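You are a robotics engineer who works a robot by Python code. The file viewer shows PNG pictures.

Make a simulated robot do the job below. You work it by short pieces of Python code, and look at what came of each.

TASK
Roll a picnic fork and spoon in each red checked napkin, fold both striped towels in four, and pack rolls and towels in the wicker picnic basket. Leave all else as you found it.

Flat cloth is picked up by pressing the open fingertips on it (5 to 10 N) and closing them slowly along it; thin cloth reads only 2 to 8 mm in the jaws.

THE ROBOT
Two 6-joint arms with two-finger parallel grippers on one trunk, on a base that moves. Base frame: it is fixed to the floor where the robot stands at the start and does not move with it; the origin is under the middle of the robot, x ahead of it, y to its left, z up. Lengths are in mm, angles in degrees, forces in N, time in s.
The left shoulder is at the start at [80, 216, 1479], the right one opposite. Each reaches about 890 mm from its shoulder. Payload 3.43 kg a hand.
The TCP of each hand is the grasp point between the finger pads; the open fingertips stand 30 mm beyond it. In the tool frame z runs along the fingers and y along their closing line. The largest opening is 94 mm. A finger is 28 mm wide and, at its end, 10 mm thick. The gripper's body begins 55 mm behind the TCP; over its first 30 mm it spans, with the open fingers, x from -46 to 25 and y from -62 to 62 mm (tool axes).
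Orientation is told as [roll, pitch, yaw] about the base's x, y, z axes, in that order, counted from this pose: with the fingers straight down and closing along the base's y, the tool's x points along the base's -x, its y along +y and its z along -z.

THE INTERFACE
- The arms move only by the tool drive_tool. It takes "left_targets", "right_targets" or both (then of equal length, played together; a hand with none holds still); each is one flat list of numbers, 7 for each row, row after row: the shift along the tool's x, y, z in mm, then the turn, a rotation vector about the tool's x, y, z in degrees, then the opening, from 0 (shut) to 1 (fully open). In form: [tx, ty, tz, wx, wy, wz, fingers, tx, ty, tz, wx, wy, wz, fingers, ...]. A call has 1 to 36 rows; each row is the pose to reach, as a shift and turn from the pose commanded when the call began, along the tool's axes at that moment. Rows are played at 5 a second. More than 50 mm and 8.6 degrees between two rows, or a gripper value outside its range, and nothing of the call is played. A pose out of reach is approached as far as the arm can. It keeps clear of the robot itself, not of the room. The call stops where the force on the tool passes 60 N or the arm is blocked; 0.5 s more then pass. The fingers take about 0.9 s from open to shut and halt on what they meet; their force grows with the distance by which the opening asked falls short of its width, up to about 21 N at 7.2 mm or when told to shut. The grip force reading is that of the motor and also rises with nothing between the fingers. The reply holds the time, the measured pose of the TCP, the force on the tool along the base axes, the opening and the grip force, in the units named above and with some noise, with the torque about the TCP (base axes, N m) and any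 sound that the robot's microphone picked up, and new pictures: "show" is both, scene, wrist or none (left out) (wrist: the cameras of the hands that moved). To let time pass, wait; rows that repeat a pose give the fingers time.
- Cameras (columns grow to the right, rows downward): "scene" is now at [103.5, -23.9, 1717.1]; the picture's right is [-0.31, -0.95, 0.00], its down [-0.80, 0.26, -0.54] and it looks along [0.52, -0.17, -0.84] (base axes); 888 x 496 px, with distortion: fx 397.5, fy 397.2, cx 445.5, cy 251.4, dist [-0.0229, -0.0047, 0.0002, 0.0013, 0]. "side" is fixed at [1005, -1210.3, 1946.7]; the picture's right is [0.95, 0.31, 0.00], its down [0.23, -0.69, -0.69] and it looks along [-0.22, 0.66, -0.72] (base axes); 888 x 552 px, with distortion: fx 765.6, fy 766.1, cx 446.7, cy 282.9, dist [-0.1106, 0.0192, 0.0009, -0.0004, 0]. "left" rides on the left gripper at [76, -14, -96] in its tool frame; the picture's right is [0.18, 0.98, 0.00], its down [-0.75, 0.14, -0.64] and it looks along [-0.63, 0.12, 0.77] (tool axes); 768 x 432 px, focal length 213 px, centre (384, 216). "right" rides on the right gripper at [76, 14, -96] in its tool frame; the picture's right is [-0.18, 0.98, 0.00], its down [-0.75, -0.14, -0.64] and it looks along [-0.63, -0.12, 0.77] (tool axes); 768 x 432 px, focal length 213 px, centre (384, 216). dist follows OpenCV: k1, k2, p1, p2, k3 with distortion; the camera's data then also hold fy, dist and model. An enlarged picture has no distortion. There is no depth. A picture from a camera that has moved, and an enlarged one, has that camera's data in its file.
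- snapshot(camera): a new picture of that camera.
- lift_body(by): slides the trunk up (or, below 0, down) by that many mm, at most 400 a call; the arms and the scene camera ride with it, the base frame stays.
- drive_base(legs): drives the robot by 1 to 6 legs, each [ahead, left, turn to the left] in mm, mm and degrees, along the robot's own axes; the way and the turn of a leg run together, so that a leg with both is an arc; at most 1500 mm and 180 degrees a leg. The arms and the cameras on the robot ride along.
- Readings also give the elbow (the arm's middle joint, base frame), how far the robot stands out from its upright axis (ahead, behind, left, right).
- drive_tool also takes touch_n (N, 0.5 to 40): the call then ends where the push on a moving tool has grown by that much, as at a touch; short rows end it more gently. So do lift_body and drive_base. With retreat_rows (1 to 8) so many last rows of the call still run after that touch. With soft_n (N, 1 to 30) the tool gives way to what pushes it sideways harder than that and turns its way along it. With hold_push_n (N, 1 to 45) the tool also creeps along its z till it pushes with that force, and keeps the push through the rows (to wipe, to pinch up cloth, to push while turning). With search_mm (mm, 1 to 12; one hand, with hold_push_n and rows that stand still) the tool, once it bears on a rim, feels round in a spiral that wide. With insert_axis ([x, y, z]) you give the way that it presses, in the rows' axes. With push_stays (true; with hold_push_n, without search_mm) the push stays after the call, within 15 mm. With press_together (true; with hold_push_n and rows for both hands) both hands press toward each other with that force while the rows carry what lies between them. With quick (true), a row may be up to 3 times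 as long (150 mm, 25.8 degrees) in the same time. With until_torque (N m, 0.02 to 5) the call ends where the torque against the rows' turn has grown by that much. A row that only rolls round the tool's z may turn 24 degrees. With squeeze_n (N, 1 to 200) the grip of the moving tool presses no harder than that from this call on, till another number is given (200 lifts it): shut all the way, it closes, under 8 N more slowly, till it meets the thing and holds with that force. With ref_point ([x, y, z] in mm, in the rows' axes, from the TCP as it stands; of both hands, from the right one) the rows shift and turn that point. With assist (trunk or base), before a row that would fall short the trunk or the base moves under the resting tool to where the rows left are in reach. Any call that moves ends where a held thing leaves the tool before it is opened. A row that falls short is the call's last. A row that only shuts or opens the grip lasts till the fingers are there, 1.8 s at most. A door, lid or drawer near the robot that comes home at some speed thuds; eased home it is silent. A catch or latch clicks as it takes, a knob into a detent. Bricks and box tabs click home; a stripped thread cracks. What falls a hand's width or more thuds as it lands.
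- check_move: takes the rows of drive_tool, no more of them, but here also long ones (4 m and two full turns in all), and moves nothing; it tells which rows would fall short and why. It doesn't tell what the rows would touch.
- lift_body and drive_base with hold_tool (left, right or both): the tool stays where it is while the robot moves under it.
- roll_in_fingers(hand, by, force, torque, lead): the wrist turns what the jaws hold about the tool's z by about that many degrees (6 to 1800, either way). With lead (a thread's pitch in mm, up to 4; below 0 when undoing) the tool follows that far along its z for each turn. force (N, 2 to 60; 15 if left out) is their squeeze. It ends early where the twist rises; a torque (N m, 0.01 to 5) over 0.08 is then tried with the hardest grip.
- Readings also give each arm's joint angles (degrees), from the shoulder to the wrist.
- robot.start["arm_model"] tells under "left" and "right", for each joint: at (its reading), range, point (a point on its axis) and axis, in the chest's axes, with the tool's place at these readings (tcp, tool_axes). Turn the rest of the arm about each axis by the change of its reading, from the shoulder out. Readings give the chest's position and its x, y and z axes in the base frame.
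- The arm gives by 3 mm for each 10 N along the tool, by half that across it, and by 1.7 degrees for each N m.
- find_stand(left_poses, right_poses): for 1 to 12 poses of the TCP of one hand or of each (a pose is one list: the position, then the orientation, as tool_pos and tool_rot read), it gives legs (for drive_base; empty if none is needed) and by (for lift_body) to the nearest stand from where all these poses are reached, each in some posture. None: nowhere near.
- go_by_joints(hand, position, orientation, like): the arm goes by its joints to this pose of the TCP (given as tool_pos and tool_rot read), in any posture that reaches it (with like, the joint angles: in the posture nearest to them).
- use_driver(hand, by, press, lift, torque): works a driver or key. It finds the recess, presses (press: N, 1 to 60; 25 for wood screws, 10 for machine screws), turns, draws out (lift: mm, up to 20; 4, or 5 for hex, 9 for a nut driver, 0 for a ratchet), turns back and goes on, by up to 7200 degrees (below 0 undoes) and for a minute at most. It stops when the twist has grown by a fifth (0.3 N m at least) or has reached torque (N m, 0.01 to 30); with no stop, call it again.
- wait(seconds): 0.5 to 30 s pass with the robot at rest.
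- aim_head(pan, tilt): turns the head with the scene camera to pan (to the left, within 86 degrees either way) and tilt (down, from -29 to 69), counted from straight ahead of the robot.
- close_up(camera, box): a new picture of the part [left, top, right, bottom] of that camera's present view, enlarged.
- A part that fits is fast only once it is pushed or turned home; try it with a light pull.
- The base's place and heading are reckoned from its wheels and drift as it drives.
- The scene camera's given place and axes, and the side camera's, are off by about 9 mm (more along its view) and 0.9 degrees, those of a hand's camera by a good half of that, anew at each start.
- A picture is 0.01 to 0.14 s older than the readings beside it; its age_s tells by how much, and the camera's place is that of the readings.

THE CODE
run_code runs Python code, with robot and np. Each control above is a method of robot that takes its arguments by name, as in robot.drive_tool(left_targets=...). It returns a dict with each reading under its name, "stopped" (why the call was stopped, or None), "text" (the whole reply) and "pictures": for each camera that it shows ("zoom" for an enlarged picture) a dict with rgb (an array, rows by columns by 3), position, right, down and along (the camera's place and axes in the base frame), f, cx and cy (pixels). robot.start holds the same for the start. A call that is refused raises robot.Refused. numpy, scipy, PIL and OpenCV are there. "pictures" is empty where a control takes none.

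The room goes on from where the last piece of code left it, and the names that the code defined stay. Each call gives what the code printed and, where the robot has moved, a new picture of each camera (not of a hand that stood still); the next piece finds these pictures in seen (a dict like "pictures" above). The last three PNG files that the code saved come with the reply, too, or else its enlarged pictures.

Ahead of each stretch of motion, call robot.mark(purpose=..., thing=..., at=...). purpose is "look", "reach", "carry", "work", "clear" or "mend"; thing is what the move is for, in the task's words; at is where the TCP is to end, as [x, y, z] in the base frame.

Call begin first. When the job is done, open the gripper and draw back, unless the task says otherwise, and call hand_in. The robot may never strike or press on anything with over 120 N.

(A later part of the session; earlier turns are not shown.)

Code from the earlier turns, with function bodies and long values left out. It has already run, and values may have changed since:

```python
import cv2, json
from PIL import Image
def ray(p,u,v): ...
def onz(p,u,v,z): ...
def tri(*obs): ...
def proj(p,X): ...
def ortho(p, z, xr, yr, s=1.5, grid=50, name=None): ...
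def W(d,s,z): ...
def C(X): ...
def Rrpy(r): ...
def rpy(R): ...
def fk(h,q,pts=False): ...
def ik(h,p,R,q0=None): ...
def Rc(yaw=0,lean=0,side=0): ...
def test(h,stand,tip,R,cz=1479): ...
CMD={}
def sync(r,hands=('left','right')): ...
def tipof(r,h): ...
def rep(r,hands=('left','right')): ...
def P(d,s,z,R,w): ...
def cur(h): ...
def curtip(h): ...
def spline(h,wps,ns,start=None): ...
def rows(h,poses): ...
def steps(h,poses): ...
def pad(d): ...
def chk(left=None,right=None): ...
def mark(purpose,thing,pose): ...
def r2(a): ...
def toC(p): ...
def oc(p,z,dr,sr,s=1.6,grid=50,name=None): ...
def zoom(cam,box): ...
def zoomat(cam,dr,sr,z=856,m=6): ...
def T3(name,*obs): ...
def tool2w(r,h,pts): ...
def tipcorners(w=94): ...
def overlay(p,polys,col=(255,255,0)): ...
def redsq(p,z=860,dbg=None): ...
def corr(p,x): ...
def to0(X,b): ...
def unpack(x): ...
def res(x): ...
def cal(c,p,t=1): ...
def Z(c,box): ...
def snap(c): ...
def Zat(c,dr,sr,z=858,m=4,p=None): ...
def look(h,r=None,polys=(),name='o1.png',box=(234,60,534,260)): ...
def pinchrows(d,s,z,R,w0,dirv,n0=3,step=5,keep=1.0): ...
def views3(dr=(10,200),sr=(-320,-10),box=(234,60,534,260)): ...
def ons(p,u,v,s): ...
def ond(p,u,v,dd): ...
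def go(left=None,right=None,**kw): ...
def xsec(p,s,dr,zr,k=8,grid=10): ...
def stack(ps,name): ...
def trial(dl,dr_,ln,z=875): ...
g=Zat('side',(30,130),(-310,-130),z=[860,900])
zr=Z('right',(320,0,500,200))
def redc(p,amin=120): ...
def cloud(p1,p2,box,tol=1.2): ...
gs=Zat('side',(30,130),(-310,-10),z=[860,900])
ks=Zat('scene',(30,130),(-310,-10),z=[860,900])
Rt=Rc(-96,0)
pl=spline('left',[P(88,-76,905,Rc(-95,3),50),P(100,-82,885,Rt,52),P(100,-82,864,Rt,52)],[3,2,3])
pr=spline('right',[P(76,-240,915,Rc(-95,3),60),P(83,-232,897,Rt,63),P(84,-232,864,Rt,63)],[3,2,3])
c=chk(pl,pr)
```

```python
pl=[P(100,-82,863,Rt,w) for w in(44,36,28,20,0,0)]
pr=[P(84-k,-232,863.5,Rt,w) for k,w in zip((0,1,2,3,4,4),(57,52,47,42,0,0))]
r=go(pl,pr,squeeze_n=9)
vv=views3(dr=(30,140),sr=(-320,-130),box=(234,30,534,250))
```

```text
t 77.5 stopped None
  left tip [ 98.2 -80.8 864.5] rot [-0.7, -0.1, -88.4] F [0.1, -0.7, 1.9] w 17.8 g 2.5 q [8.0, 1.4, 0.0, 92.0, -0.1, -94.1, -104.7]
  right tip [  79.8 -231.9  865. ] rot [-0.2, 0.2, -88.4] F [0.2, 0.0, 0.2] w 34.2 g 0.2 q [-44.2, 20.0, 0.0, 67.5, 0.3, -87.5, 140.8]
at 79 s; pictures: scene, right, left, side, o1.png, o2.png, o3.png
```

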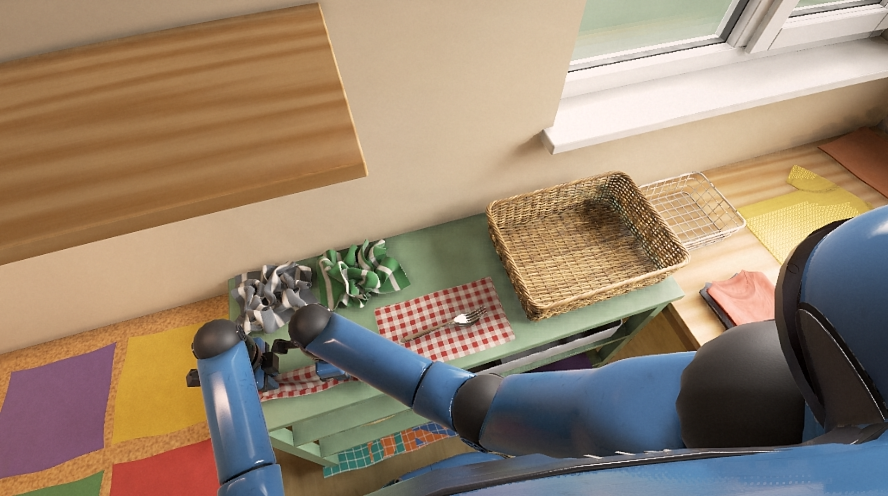

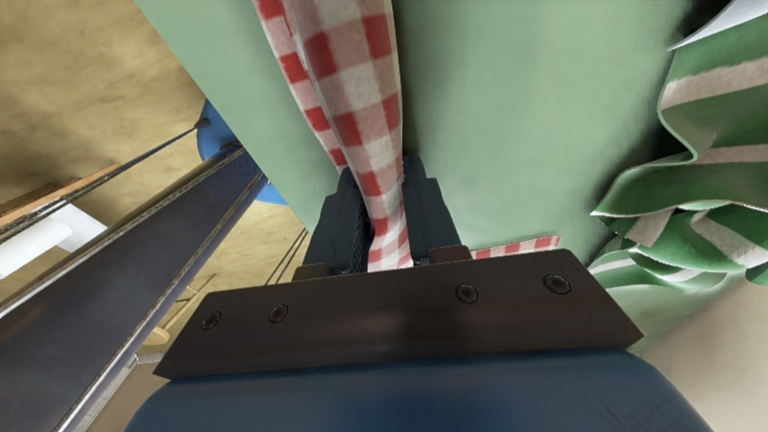

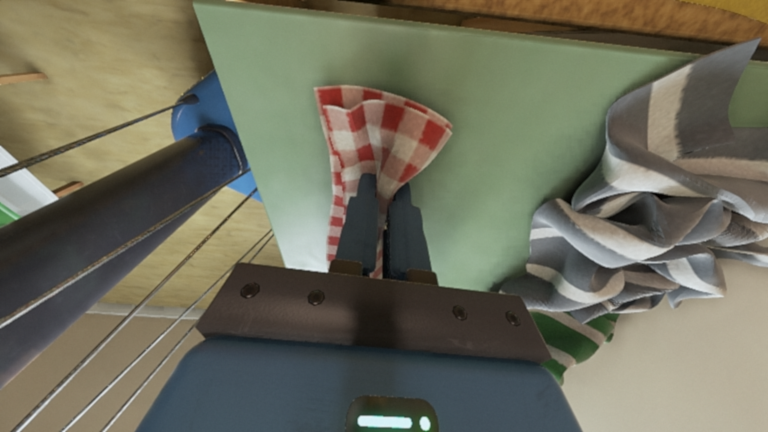

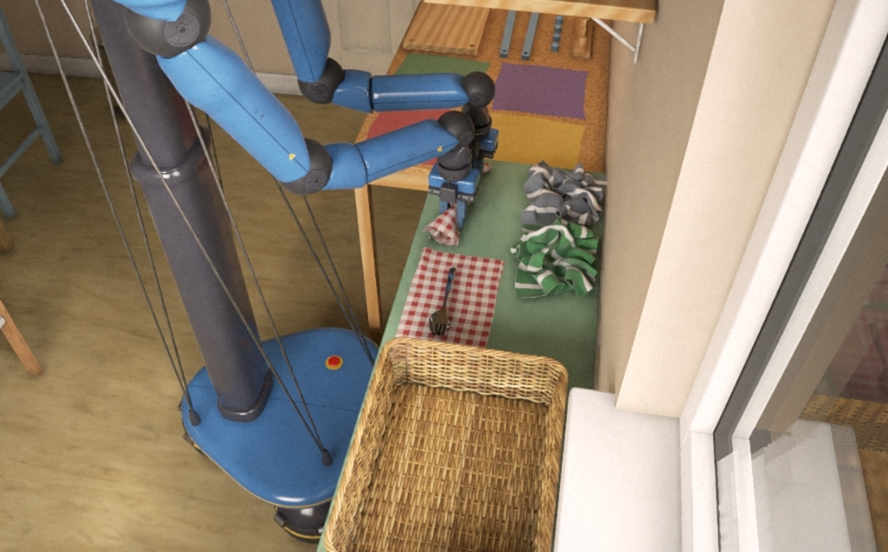

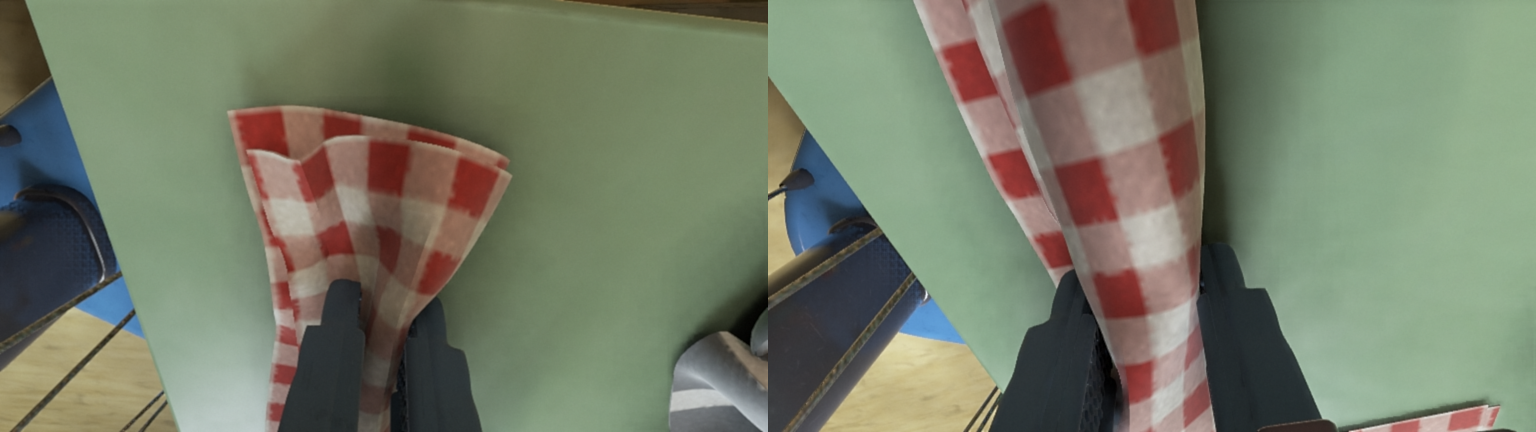

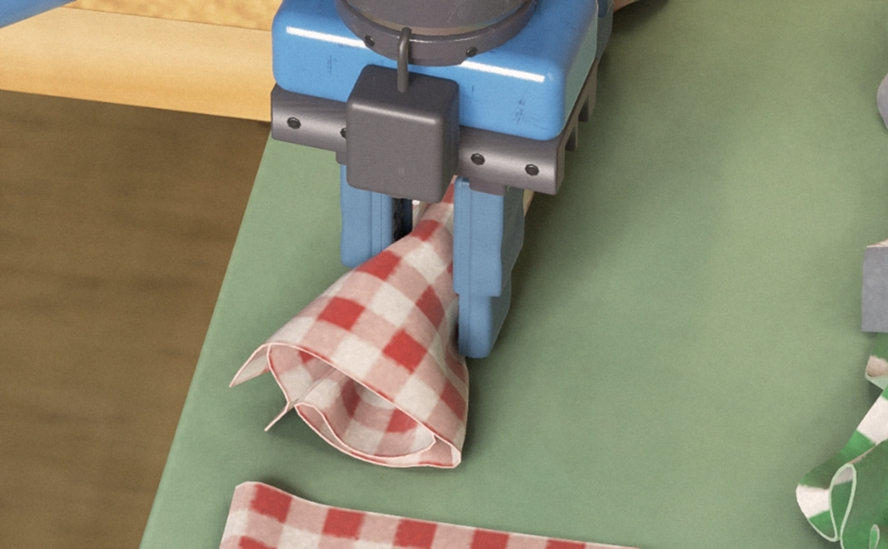

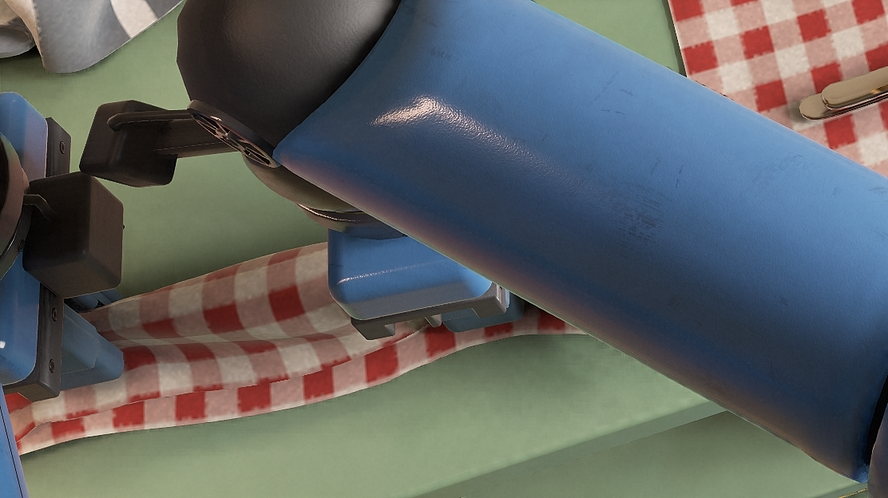

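```python
q=robot.snapshot(camera='side');print({k:v for k,v in q.items() if k!='pictures'})
zr=Z('right',(300,100,470,280));Image.fromarray(zr['rgb']).save('o1.png')
g=Zat('side',(30,120),(-315,-250),z=[860,910]);Image.fromarray(xsec(g,-303,(15,125),(850,925))).save('o2.png')
zl=Z('left',(300,70,470,280));Image.fromarray(zl['rgb']).save('o3.png')
```

```text
{'stopped': None, 'text': 'taken', 'taken': ''}
at 80 s; pictures: o1.png, o2.png, o3.png
```

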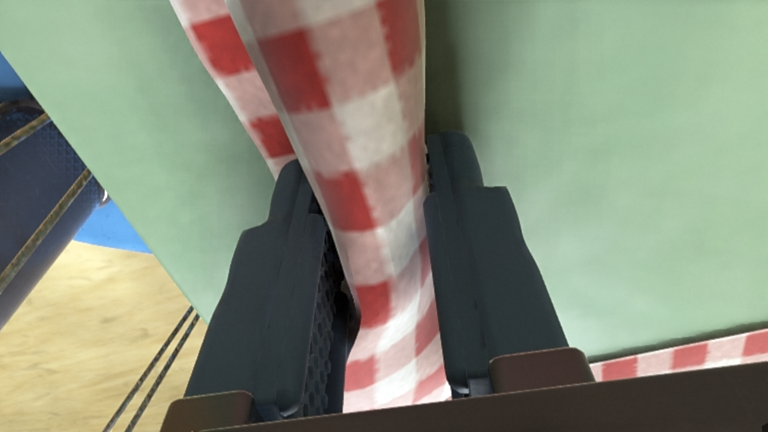

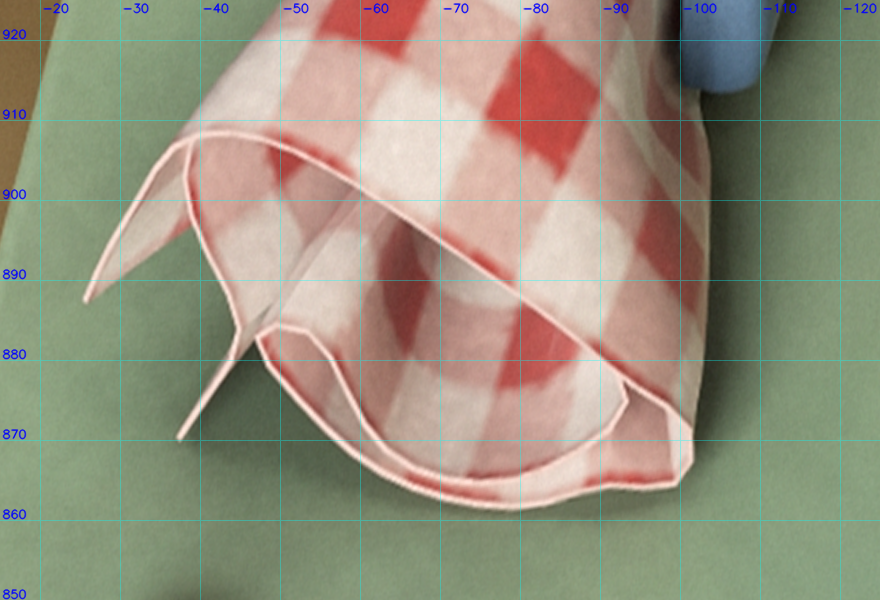

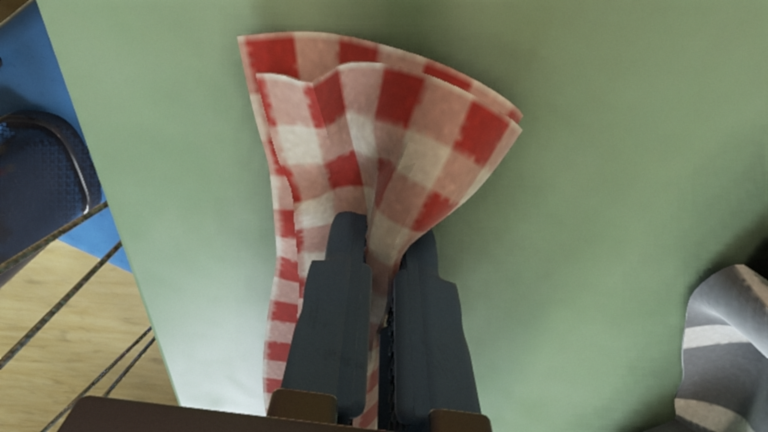

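```python
mark('work','napkin roll',P(130,-232,876,Rc(-90,42),0))
pl=spline('left',[P(108,-81,885,Rc(-95,8),0),P(165,-80,898,Rc(-90,42),0)],[3,6])
pr=spline('right',[P(93,-232,885,Rc(-95,8),0),P(165,-232,899,Rc(-90,42),0)],[3,6])
c=chk(pl,pr)
if 'every row' in c['text']:
    r=go(pl,pr);vv=views3(dr=(90,220),sr=(-320,-10),box=(234,30,534,250))
```

```text
{'left': (9, (np.float64(11.2), np.float64(5.7))), 'right': (9, (np.float64(14.1), np.float64(5.7)))} every row is in reach
t 82.0 stopped None
  left tip [163.4 -79.1 898.1] rot [41.7, -0.2, -82.1] F [-1.2, -3.4, -3.2] w 9.5 g 9.4 q [11.4, -12.8, 0.0, 101.6, 10.7, -48.3, -105.9]
  right tip [ 164.9 -231.8  899.4] rot [41.8, 0.3, -82.6] F [-0.6, 2.1, 0.4] w 24.6 g 7.4 q [-51.2, 12.0, 0.0, 74.3, -36.2, -62.6, 152.4]
at 82 s; pictures: scene, right, left, side, o1.png, o2.png, o3.png
```

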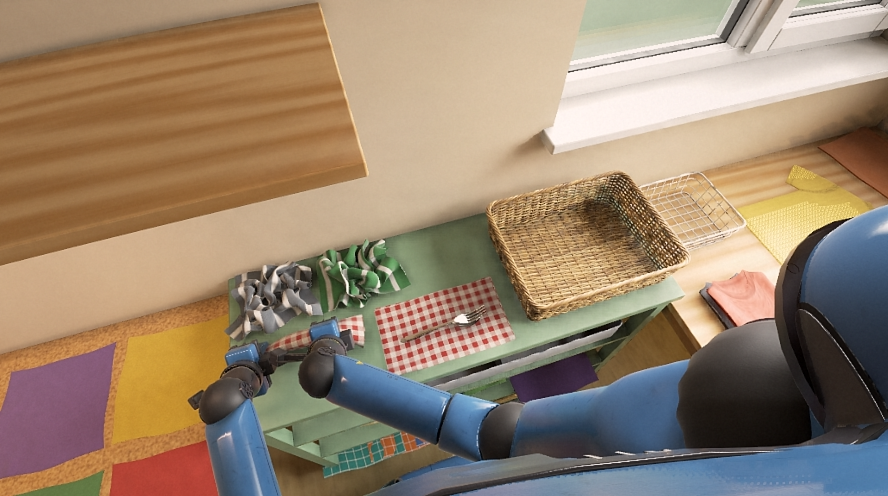

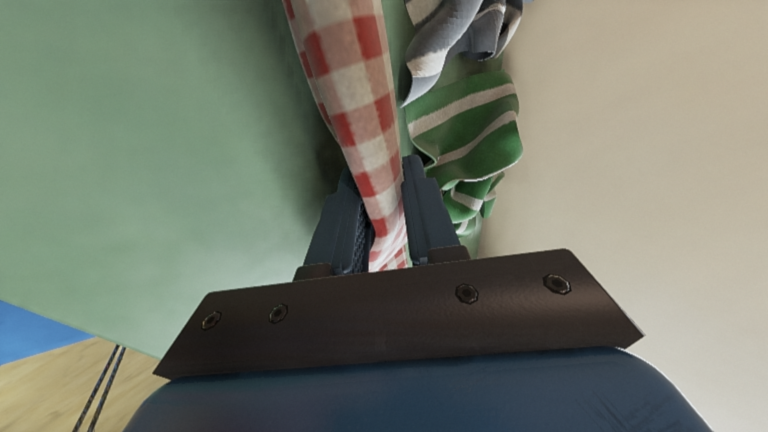

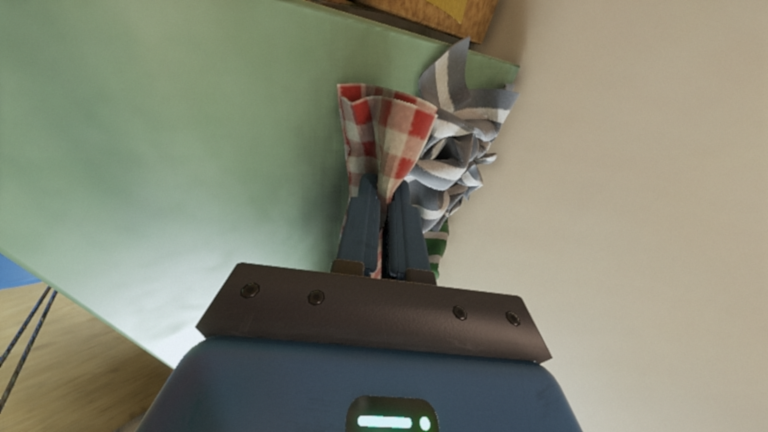

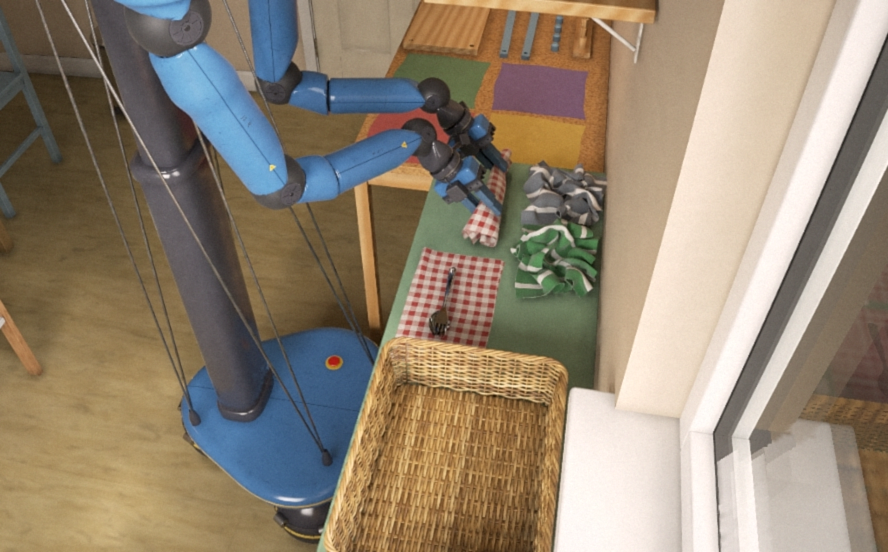

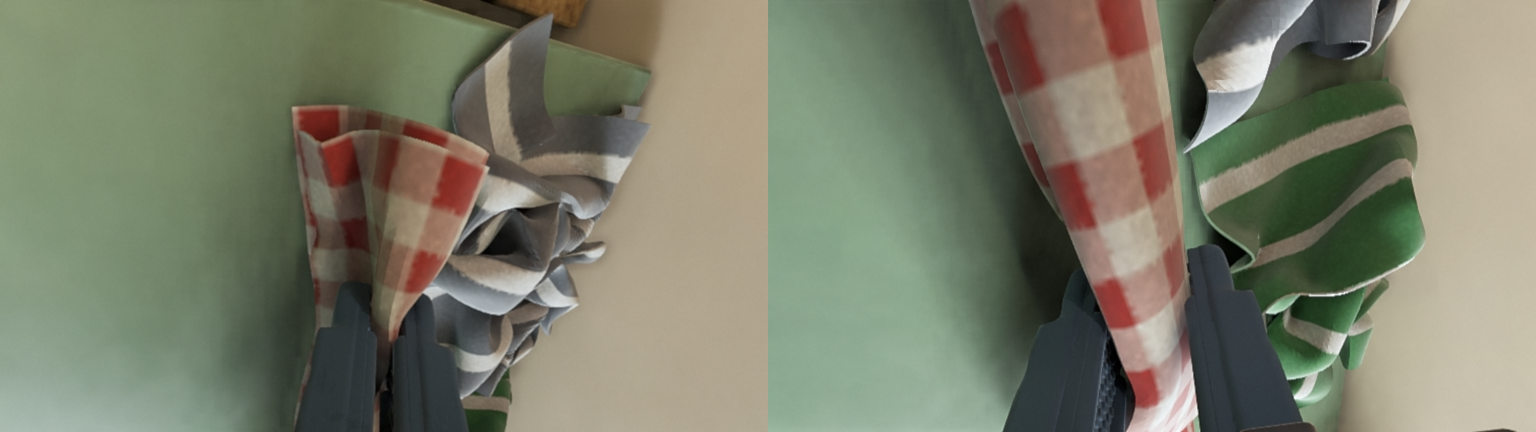

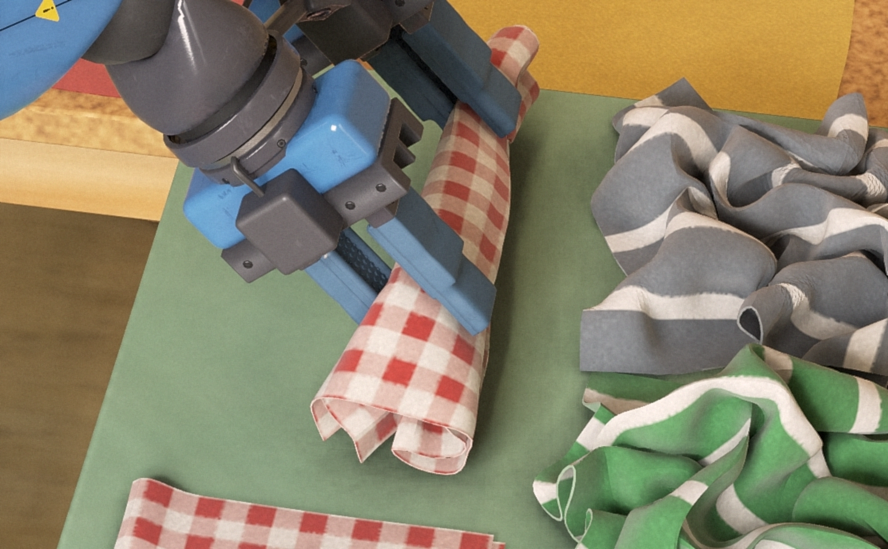

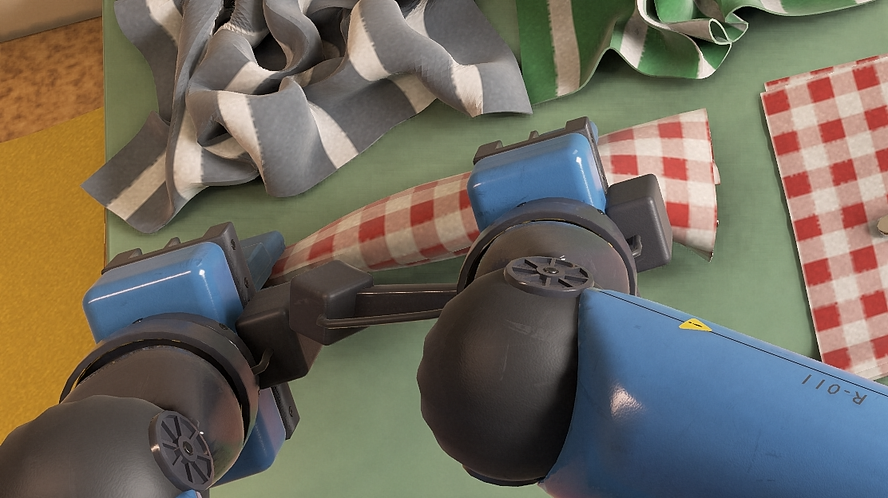

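```python
pl=spline('left',[P(158,-80,884,Rc(-90,44),0),P(142,-80,875,Rc(-90,44),0),P(130,-80,872,Rc(-90,43),0)],[2,2,2])
pr=spline('right',[P(159,-232,886,Rc(-90,44),0),P(143,-232,878,Rc(-90,44),0),P(131,-232,876,Rc(-90,43),0)],[2,2,2])
c=chk(pl,pr)
if 'every row' in c['text']:
    r=go(pl,pr);vv=views3(dr=(60,180),sr=(-320,-10),box=(234,30,534,250))
    g=Zat('side',(70,170),(-315,-250),z=[860,910]);Image.fromarray(xsec(g,-303,(60,170),(850,925))).save('o3.png')
```

```text
{'left': (6, (np.float64(9.3), np.float64(1.0))), 'right': (6, (np.float64(9.2), np.float64(1.0)))} every row is in reach
t 83.8 stopped None
  left tip [128.9 -79.1 872.7] rot [42.6, -0.4, -82.2] F [0.6, -2.9, -2.7] w 9.6 g 10.2 q [13.5, -17.5, 0.0, 100.4, 14.5, -42.1, -111.0]
  right tip [ 131.3 -231.5  876.8] rot [43.1, 0.3, -82.7] F [-0.6, 1.9, 0.3] w 24.1 g 7.4 q [-55.4, 9.3, 0.0, 73.1, -40.1, -61.7, 159.5]
at 84 s; pictures: scene, right, left, side, o1.png, o2.png, o3.png
```

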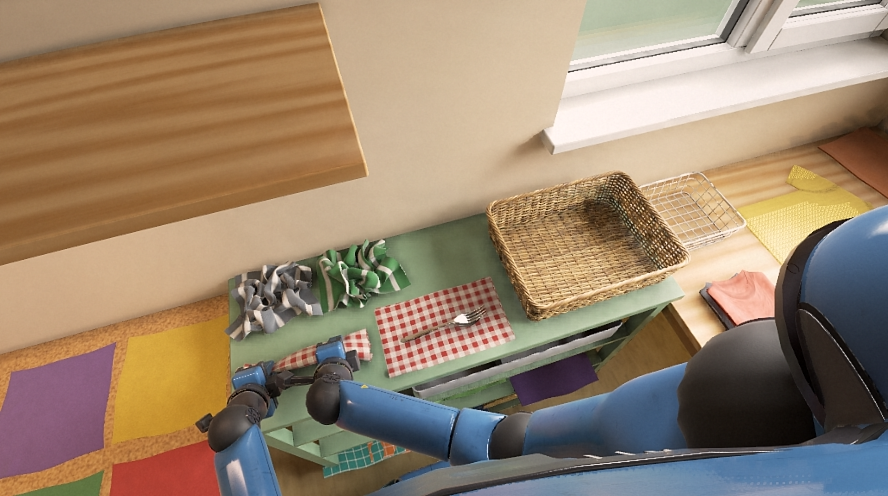

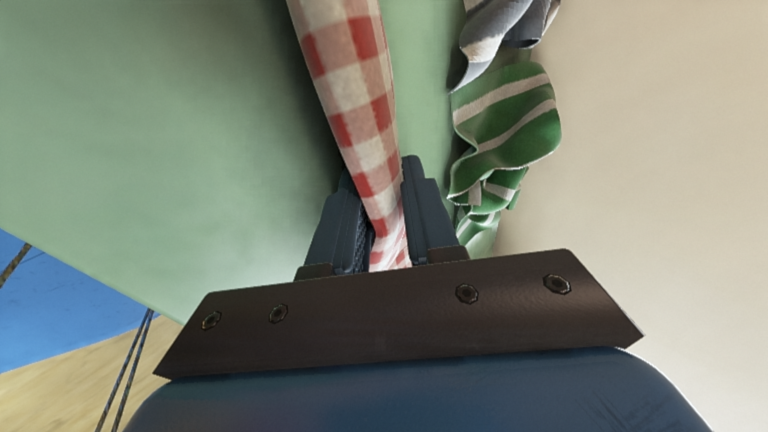

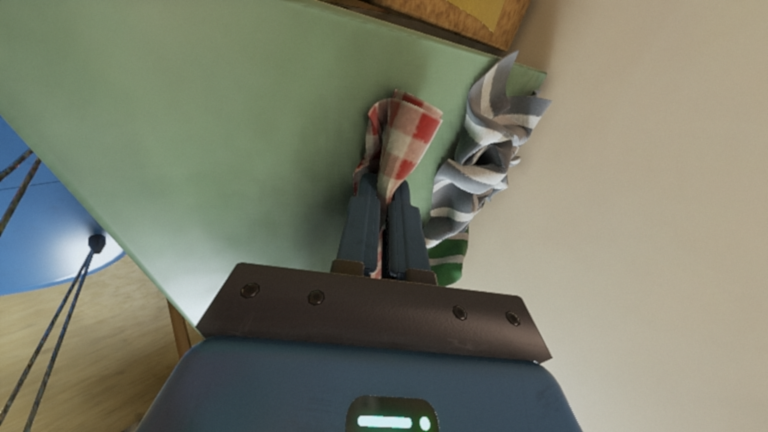

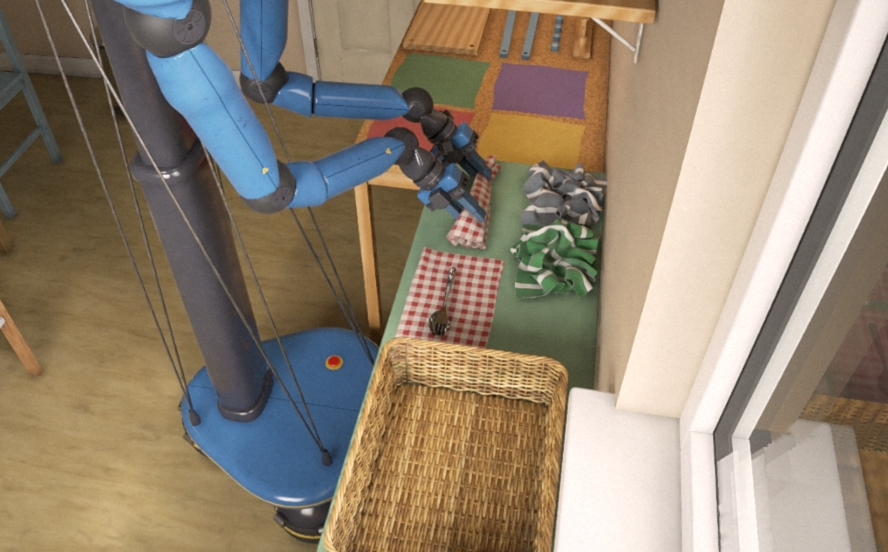

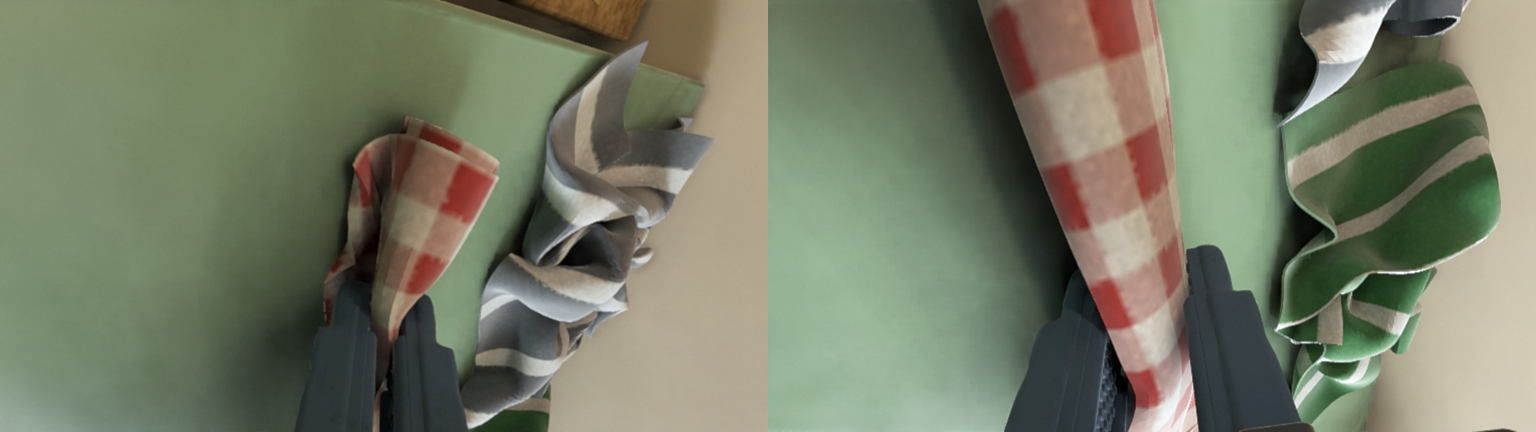

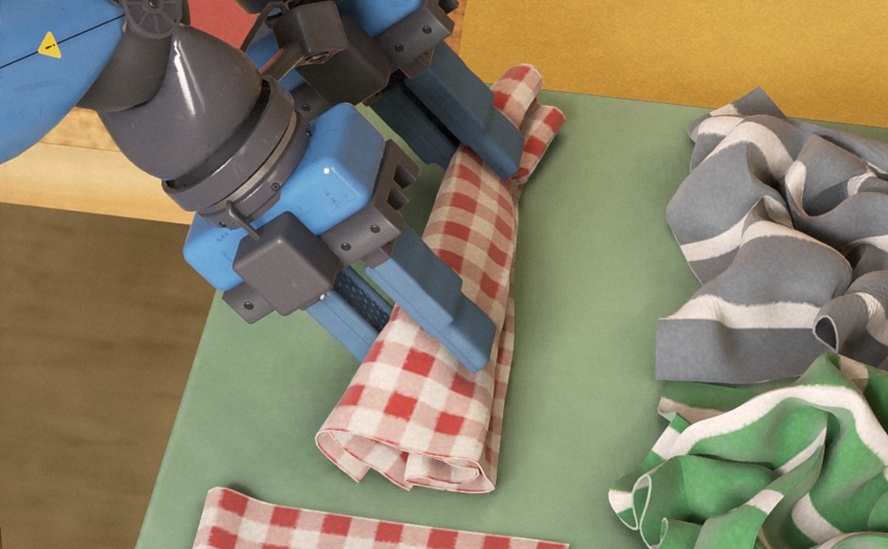

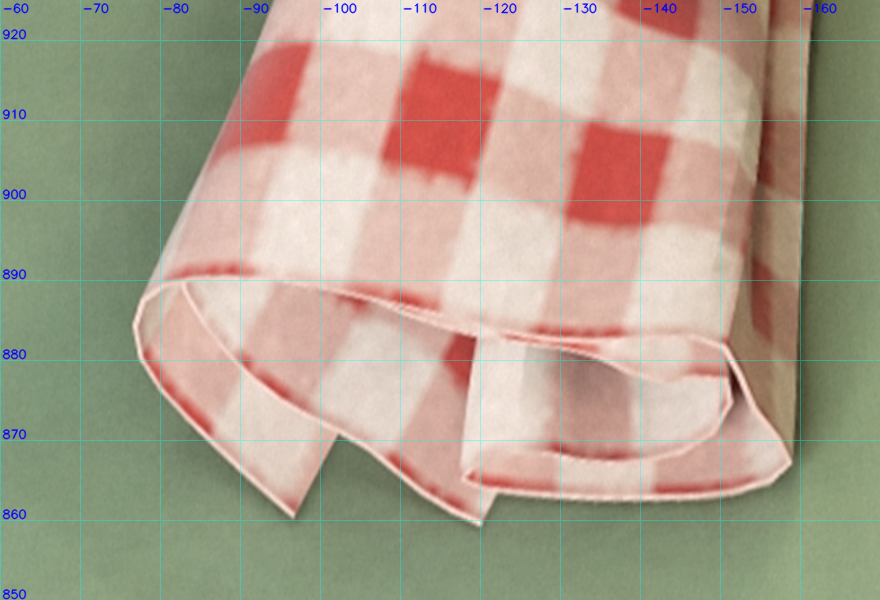

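```python
def PN(dn,s,zn,ln,w,yaw=-90):
    t=np.radians(ln);k=w/2+10;return P(dn+k*np.cos(t),s,zn+k*np.sin(t),Rc(yaw,ln),w)
mark('clear','napkin roll',PN(60,-232,905,15,50))
CMD['left'][2]=10;CMD['right'][2]=24
pl=spline('left',[PN(112,-80,863,43,38),PN(92,-80,864,38,44),PN(74,-80,870,32,46),PN(62,-72,908,15,46)],[3,3,2,3])
pr=spline('right',[PN(109,-232,862.5,43,52),PN(89,-232,864,37,58),PN(70,-232,871,31,58),PN(60,-245,910,13,58)],[3,3,2,3])
c=chk(pl,pr)
if 'every row' in c['text']:
    r=go(pl,pr,squeeze_n=200);vv=views3(dr=(60,180),sr=(-320,-10),box=(234,30,534,250))
    g=Zat('side',(70,170),(-315,-250),z=[860,910]);Image.fromarray(xsec(g,-304,(60,170),(850,925))).save('o3.png')
```

```text
{'left': (11, (np.float64(14.8), np.float64(5.7))), 'right': (11, (np.float64(14.8), np.float64(6.0)))} every row is in reach
t 86.5 stopped None
  left tip [ 93.  -71.2 917.5] rot [14.7, 0.1, -82.2] F [-0.9, -0.9, -1.5] w 45.2 g 0.1 q [11.7, -8.7, 0.0, 110.7, 2.9, -87.6, -101.9]
  right tip [  98.1 -245.5  920. ] rot [12.6, -0.1, -82.3] F [-0.6, 0.7, -1.4] w 58.1 g 0.1 q [-46.1, 13.8, 0.0, 85.4, -9.2, -90.5, 135.9]
at 87 s; pictures: scene, right, left, side, o1.png, o2.png, o3.png
```

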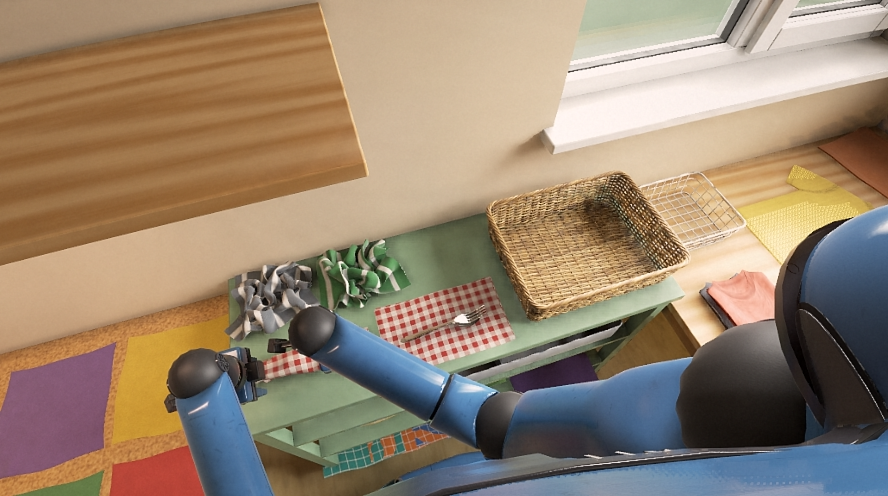

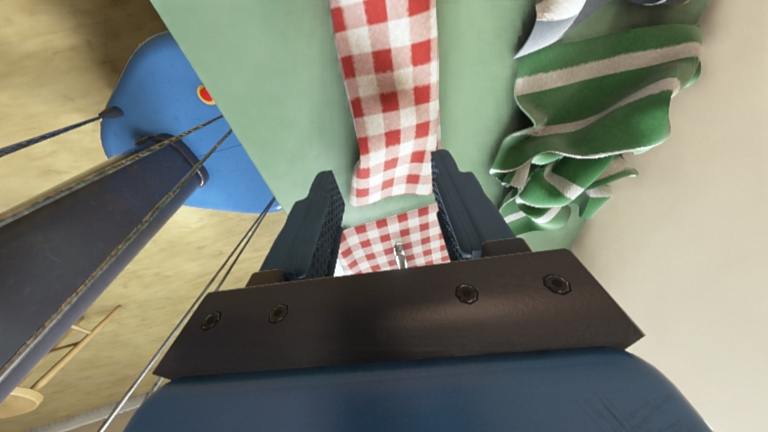

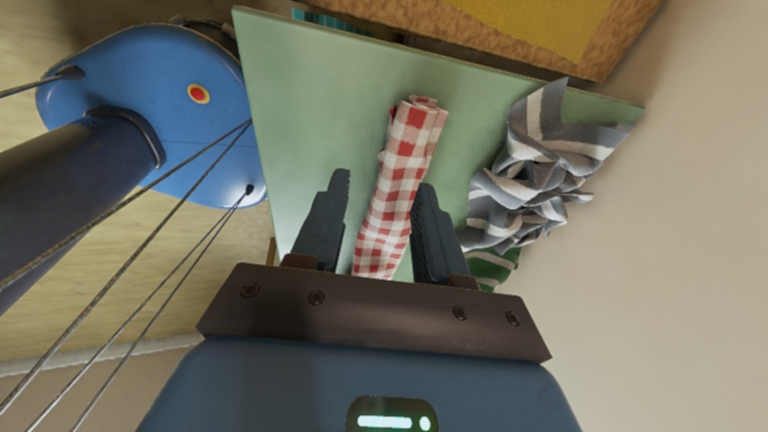

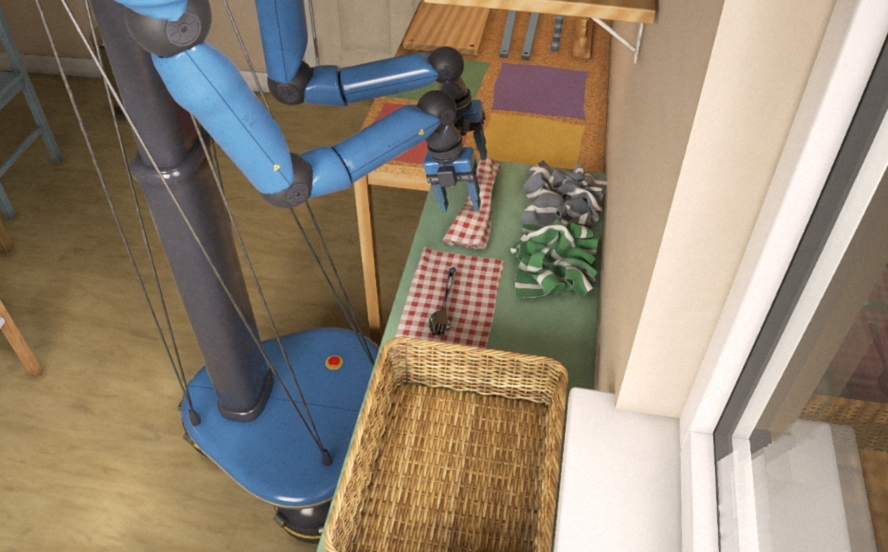

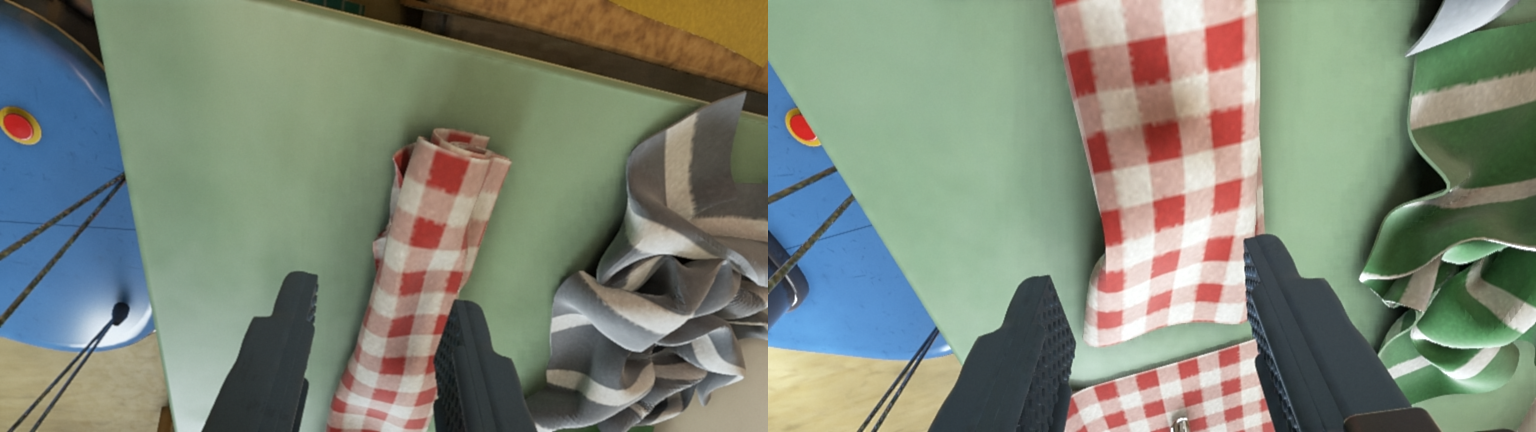

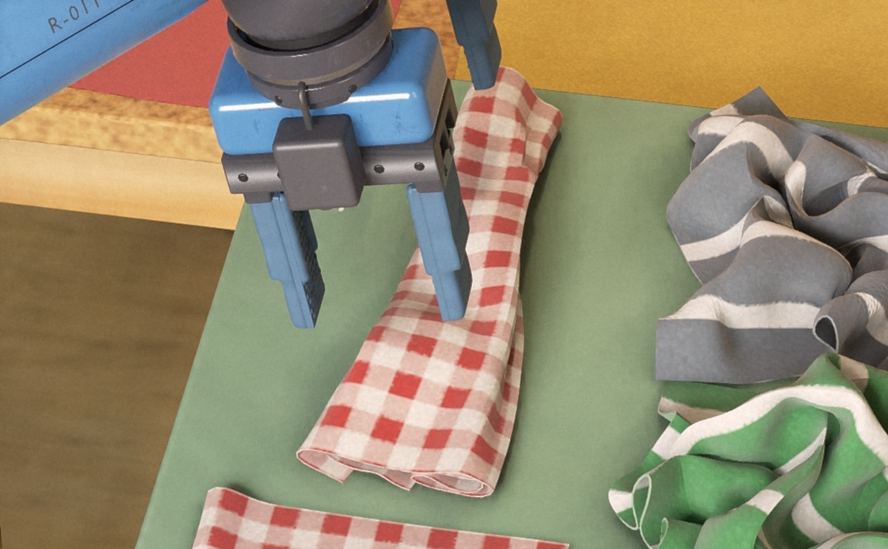

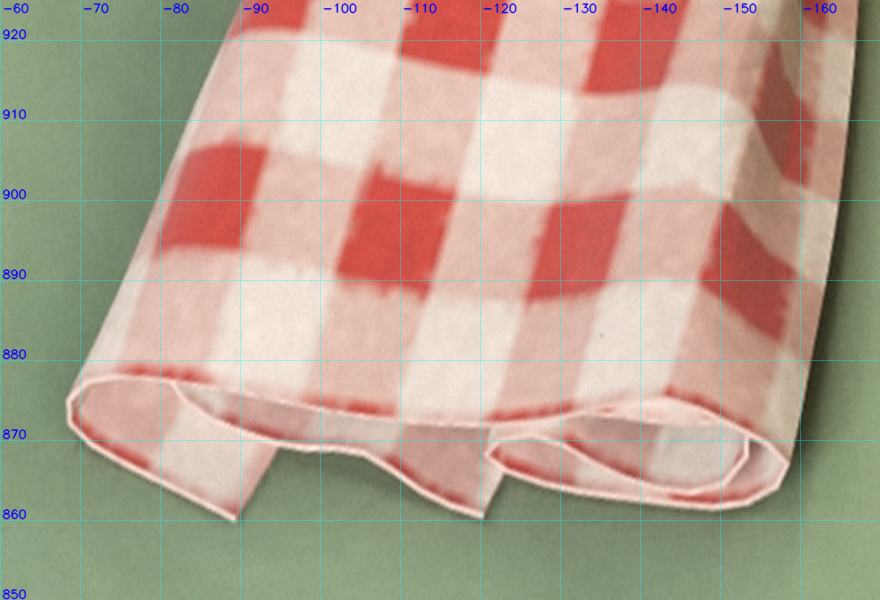

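```python
zr=Z('right',(290,0,490,230));zl=Z('left',(320,80,480,285))
a=oc(zl,868,(50,180),(-170,10),4,25);b=oc(zr,868,(50,180),(-340,-130),4,25);Image.fromarray(np.hstack([a,b])).save('o1.png')
g=Zat('side',(60,170),(-310,-130),z=[860,900]);Image.fromarray(g['rgb']).save('o2.png')
print(cloud(zr,g,[(60,165),(-310,-130),(859,900)],1.0))
zl2=Z('left',(365,85,475,160));Image.fromarray(zl2['rgb']).save('o3.png')
```

```text
[[  87.7 -255.   883.6    0.2]
 [  92.4 -232.   887.9    0.1]
 [ 109.5 -301.9  893.9    0.4]
 [ 114.3 -233.   885.7    0.4]
 [ 130.8 -302.9  892.7    0.9]
 [ 129.2 -279.8  871.7    0.6]
 [ 134.  -257.3  877.5    0.8]
 [ 137.9 -234.5  882.2    0.7]
 [ 139.8 -211.6  881.7    0.3]
 [ 140.6 -188.8  882.8    0.5]
 [ 139.6 -168.3  887.8    0.2]]
at 87 s; pictures: o1.png, o2.png, o3.png
```

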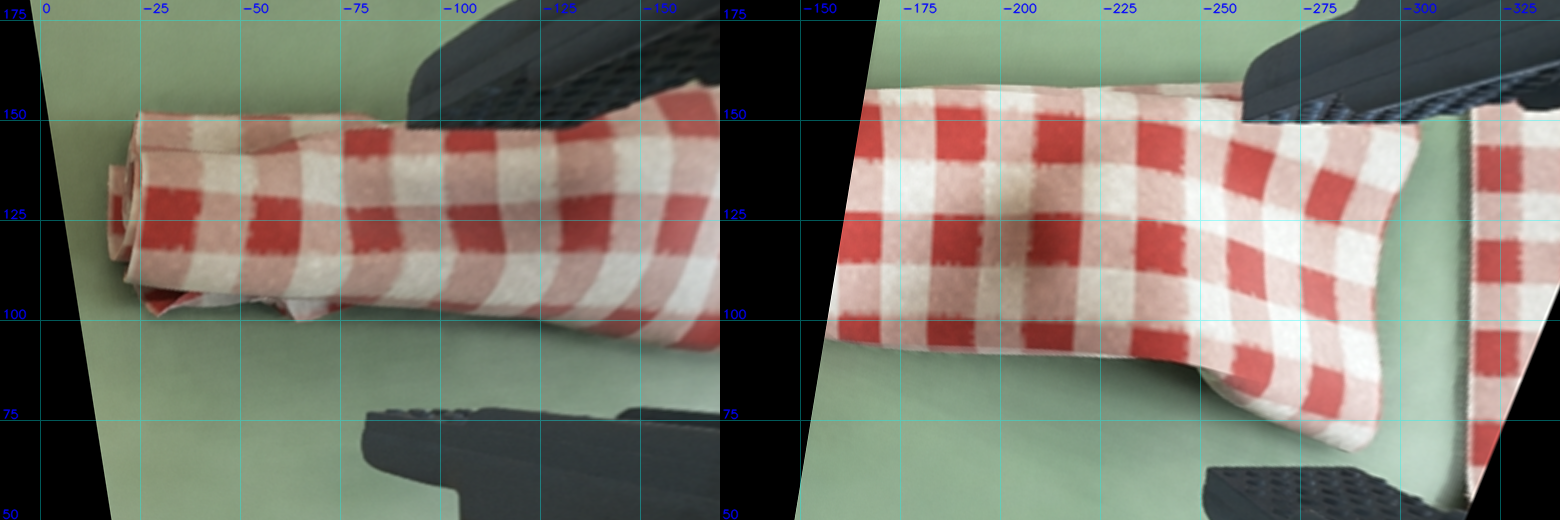

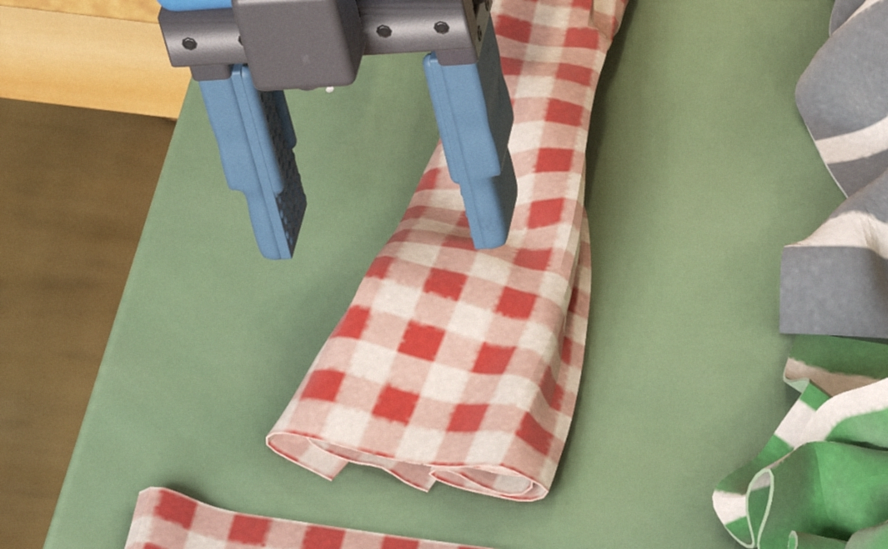

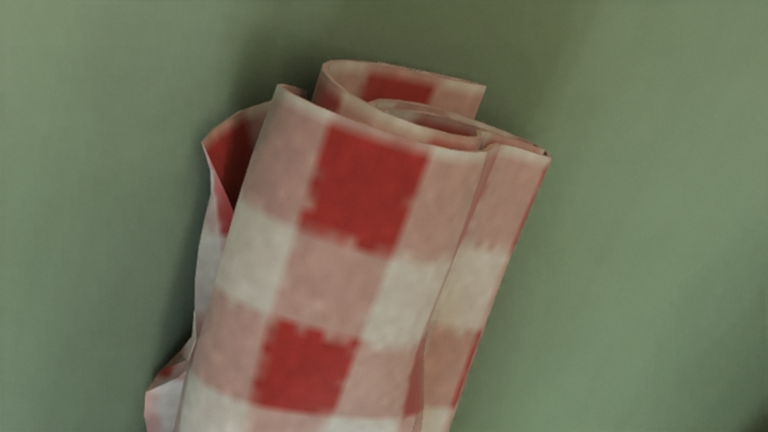

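```python
k=Zat('scene',(75,125),(-590,-355),z=[860,890]);g=Zat('side',(75,125),(-590,-355),z=[860,890])
Image.fromarray(k['rgb']).save('o1.png');Image.fromarray(g['rgb']).save('o2.png')
oc(k,872,(70,135),(-600,-350),5,10,name='o3.png');K2,G2=k,g
```

```text
at 87 s; pictures: o1.png, o2.png, o3.png
```

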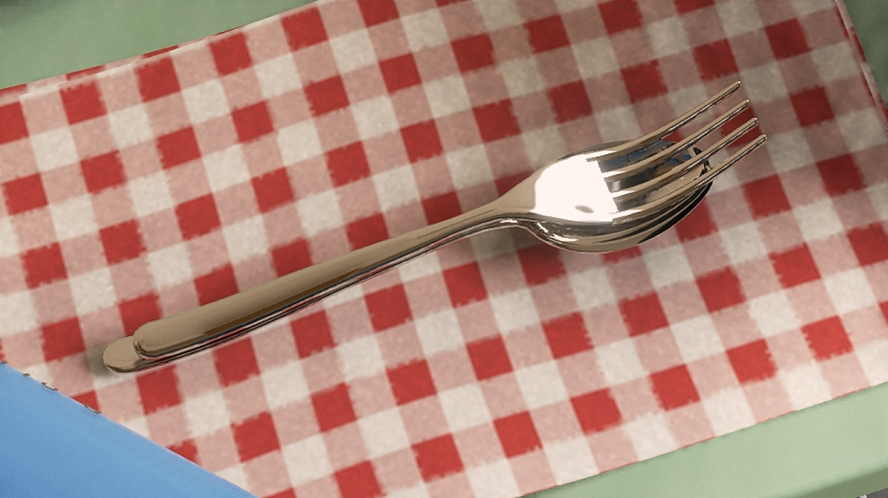

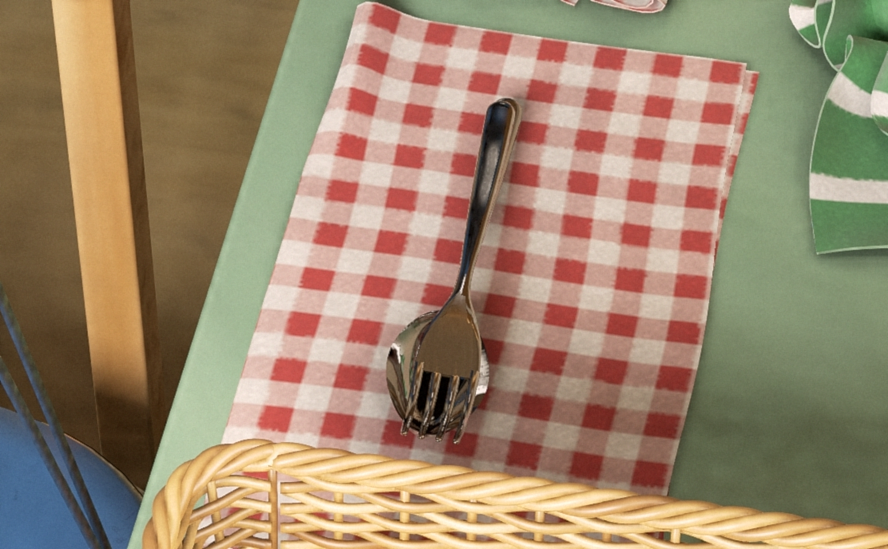

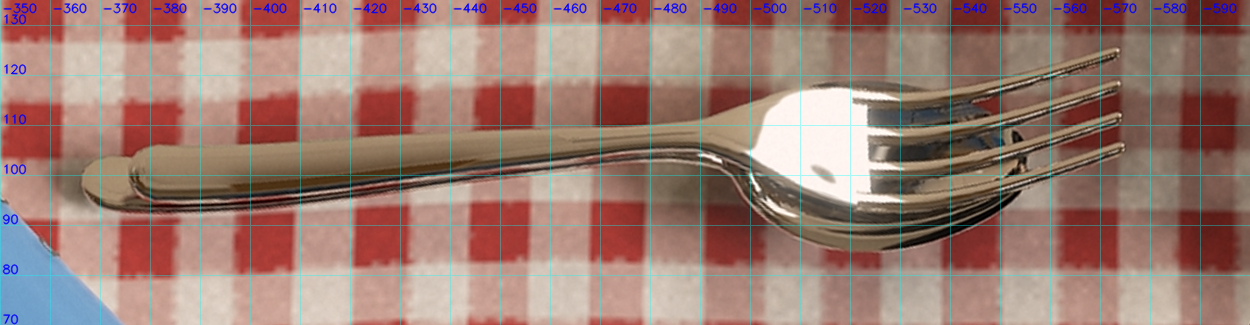

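```python
T3('tine near',(K2,765,137),(G2,403,433));T3('tine far',(K2,740,83),(G2,456,442))
T3('root near',(K2,616,222),(G2,417,370));T3('root far',(K2,585,154),(G2,472,378))
T3('neck',(K2,497,207),(G2,463,288));T3('fork end',(K2,134,341),(G2,502,103));T3('spoon end',(K2,103,358),(G2,509,97))
T3('bowl near rim',(K2,600,252),(G2,387,362))
```

```text
tine near [  99.1 -570.1  888.9] [0.5, 0.5]
tine far [ 118.6 -569.7  887.4] [0.6, 0.6]
root near [  94.9 -522.6  869.3] [0.5, 0.5]
root far [ 117.3 -521.7  869.1] [0.9, 0.9]
neck [ 106.1 -488.5  880.7] [0.8, 0.8]
fork end [ 102.3 -376.4  870.3] [0.1, 0.1]
spoon end [ 103.1 -366.2  863.7] [0.3, 0.3]
bowl near rim [  85.1 -516.6  867.1] [2.8, 2.8]
at 87 s; pictures: none, as the robot has not moved
```

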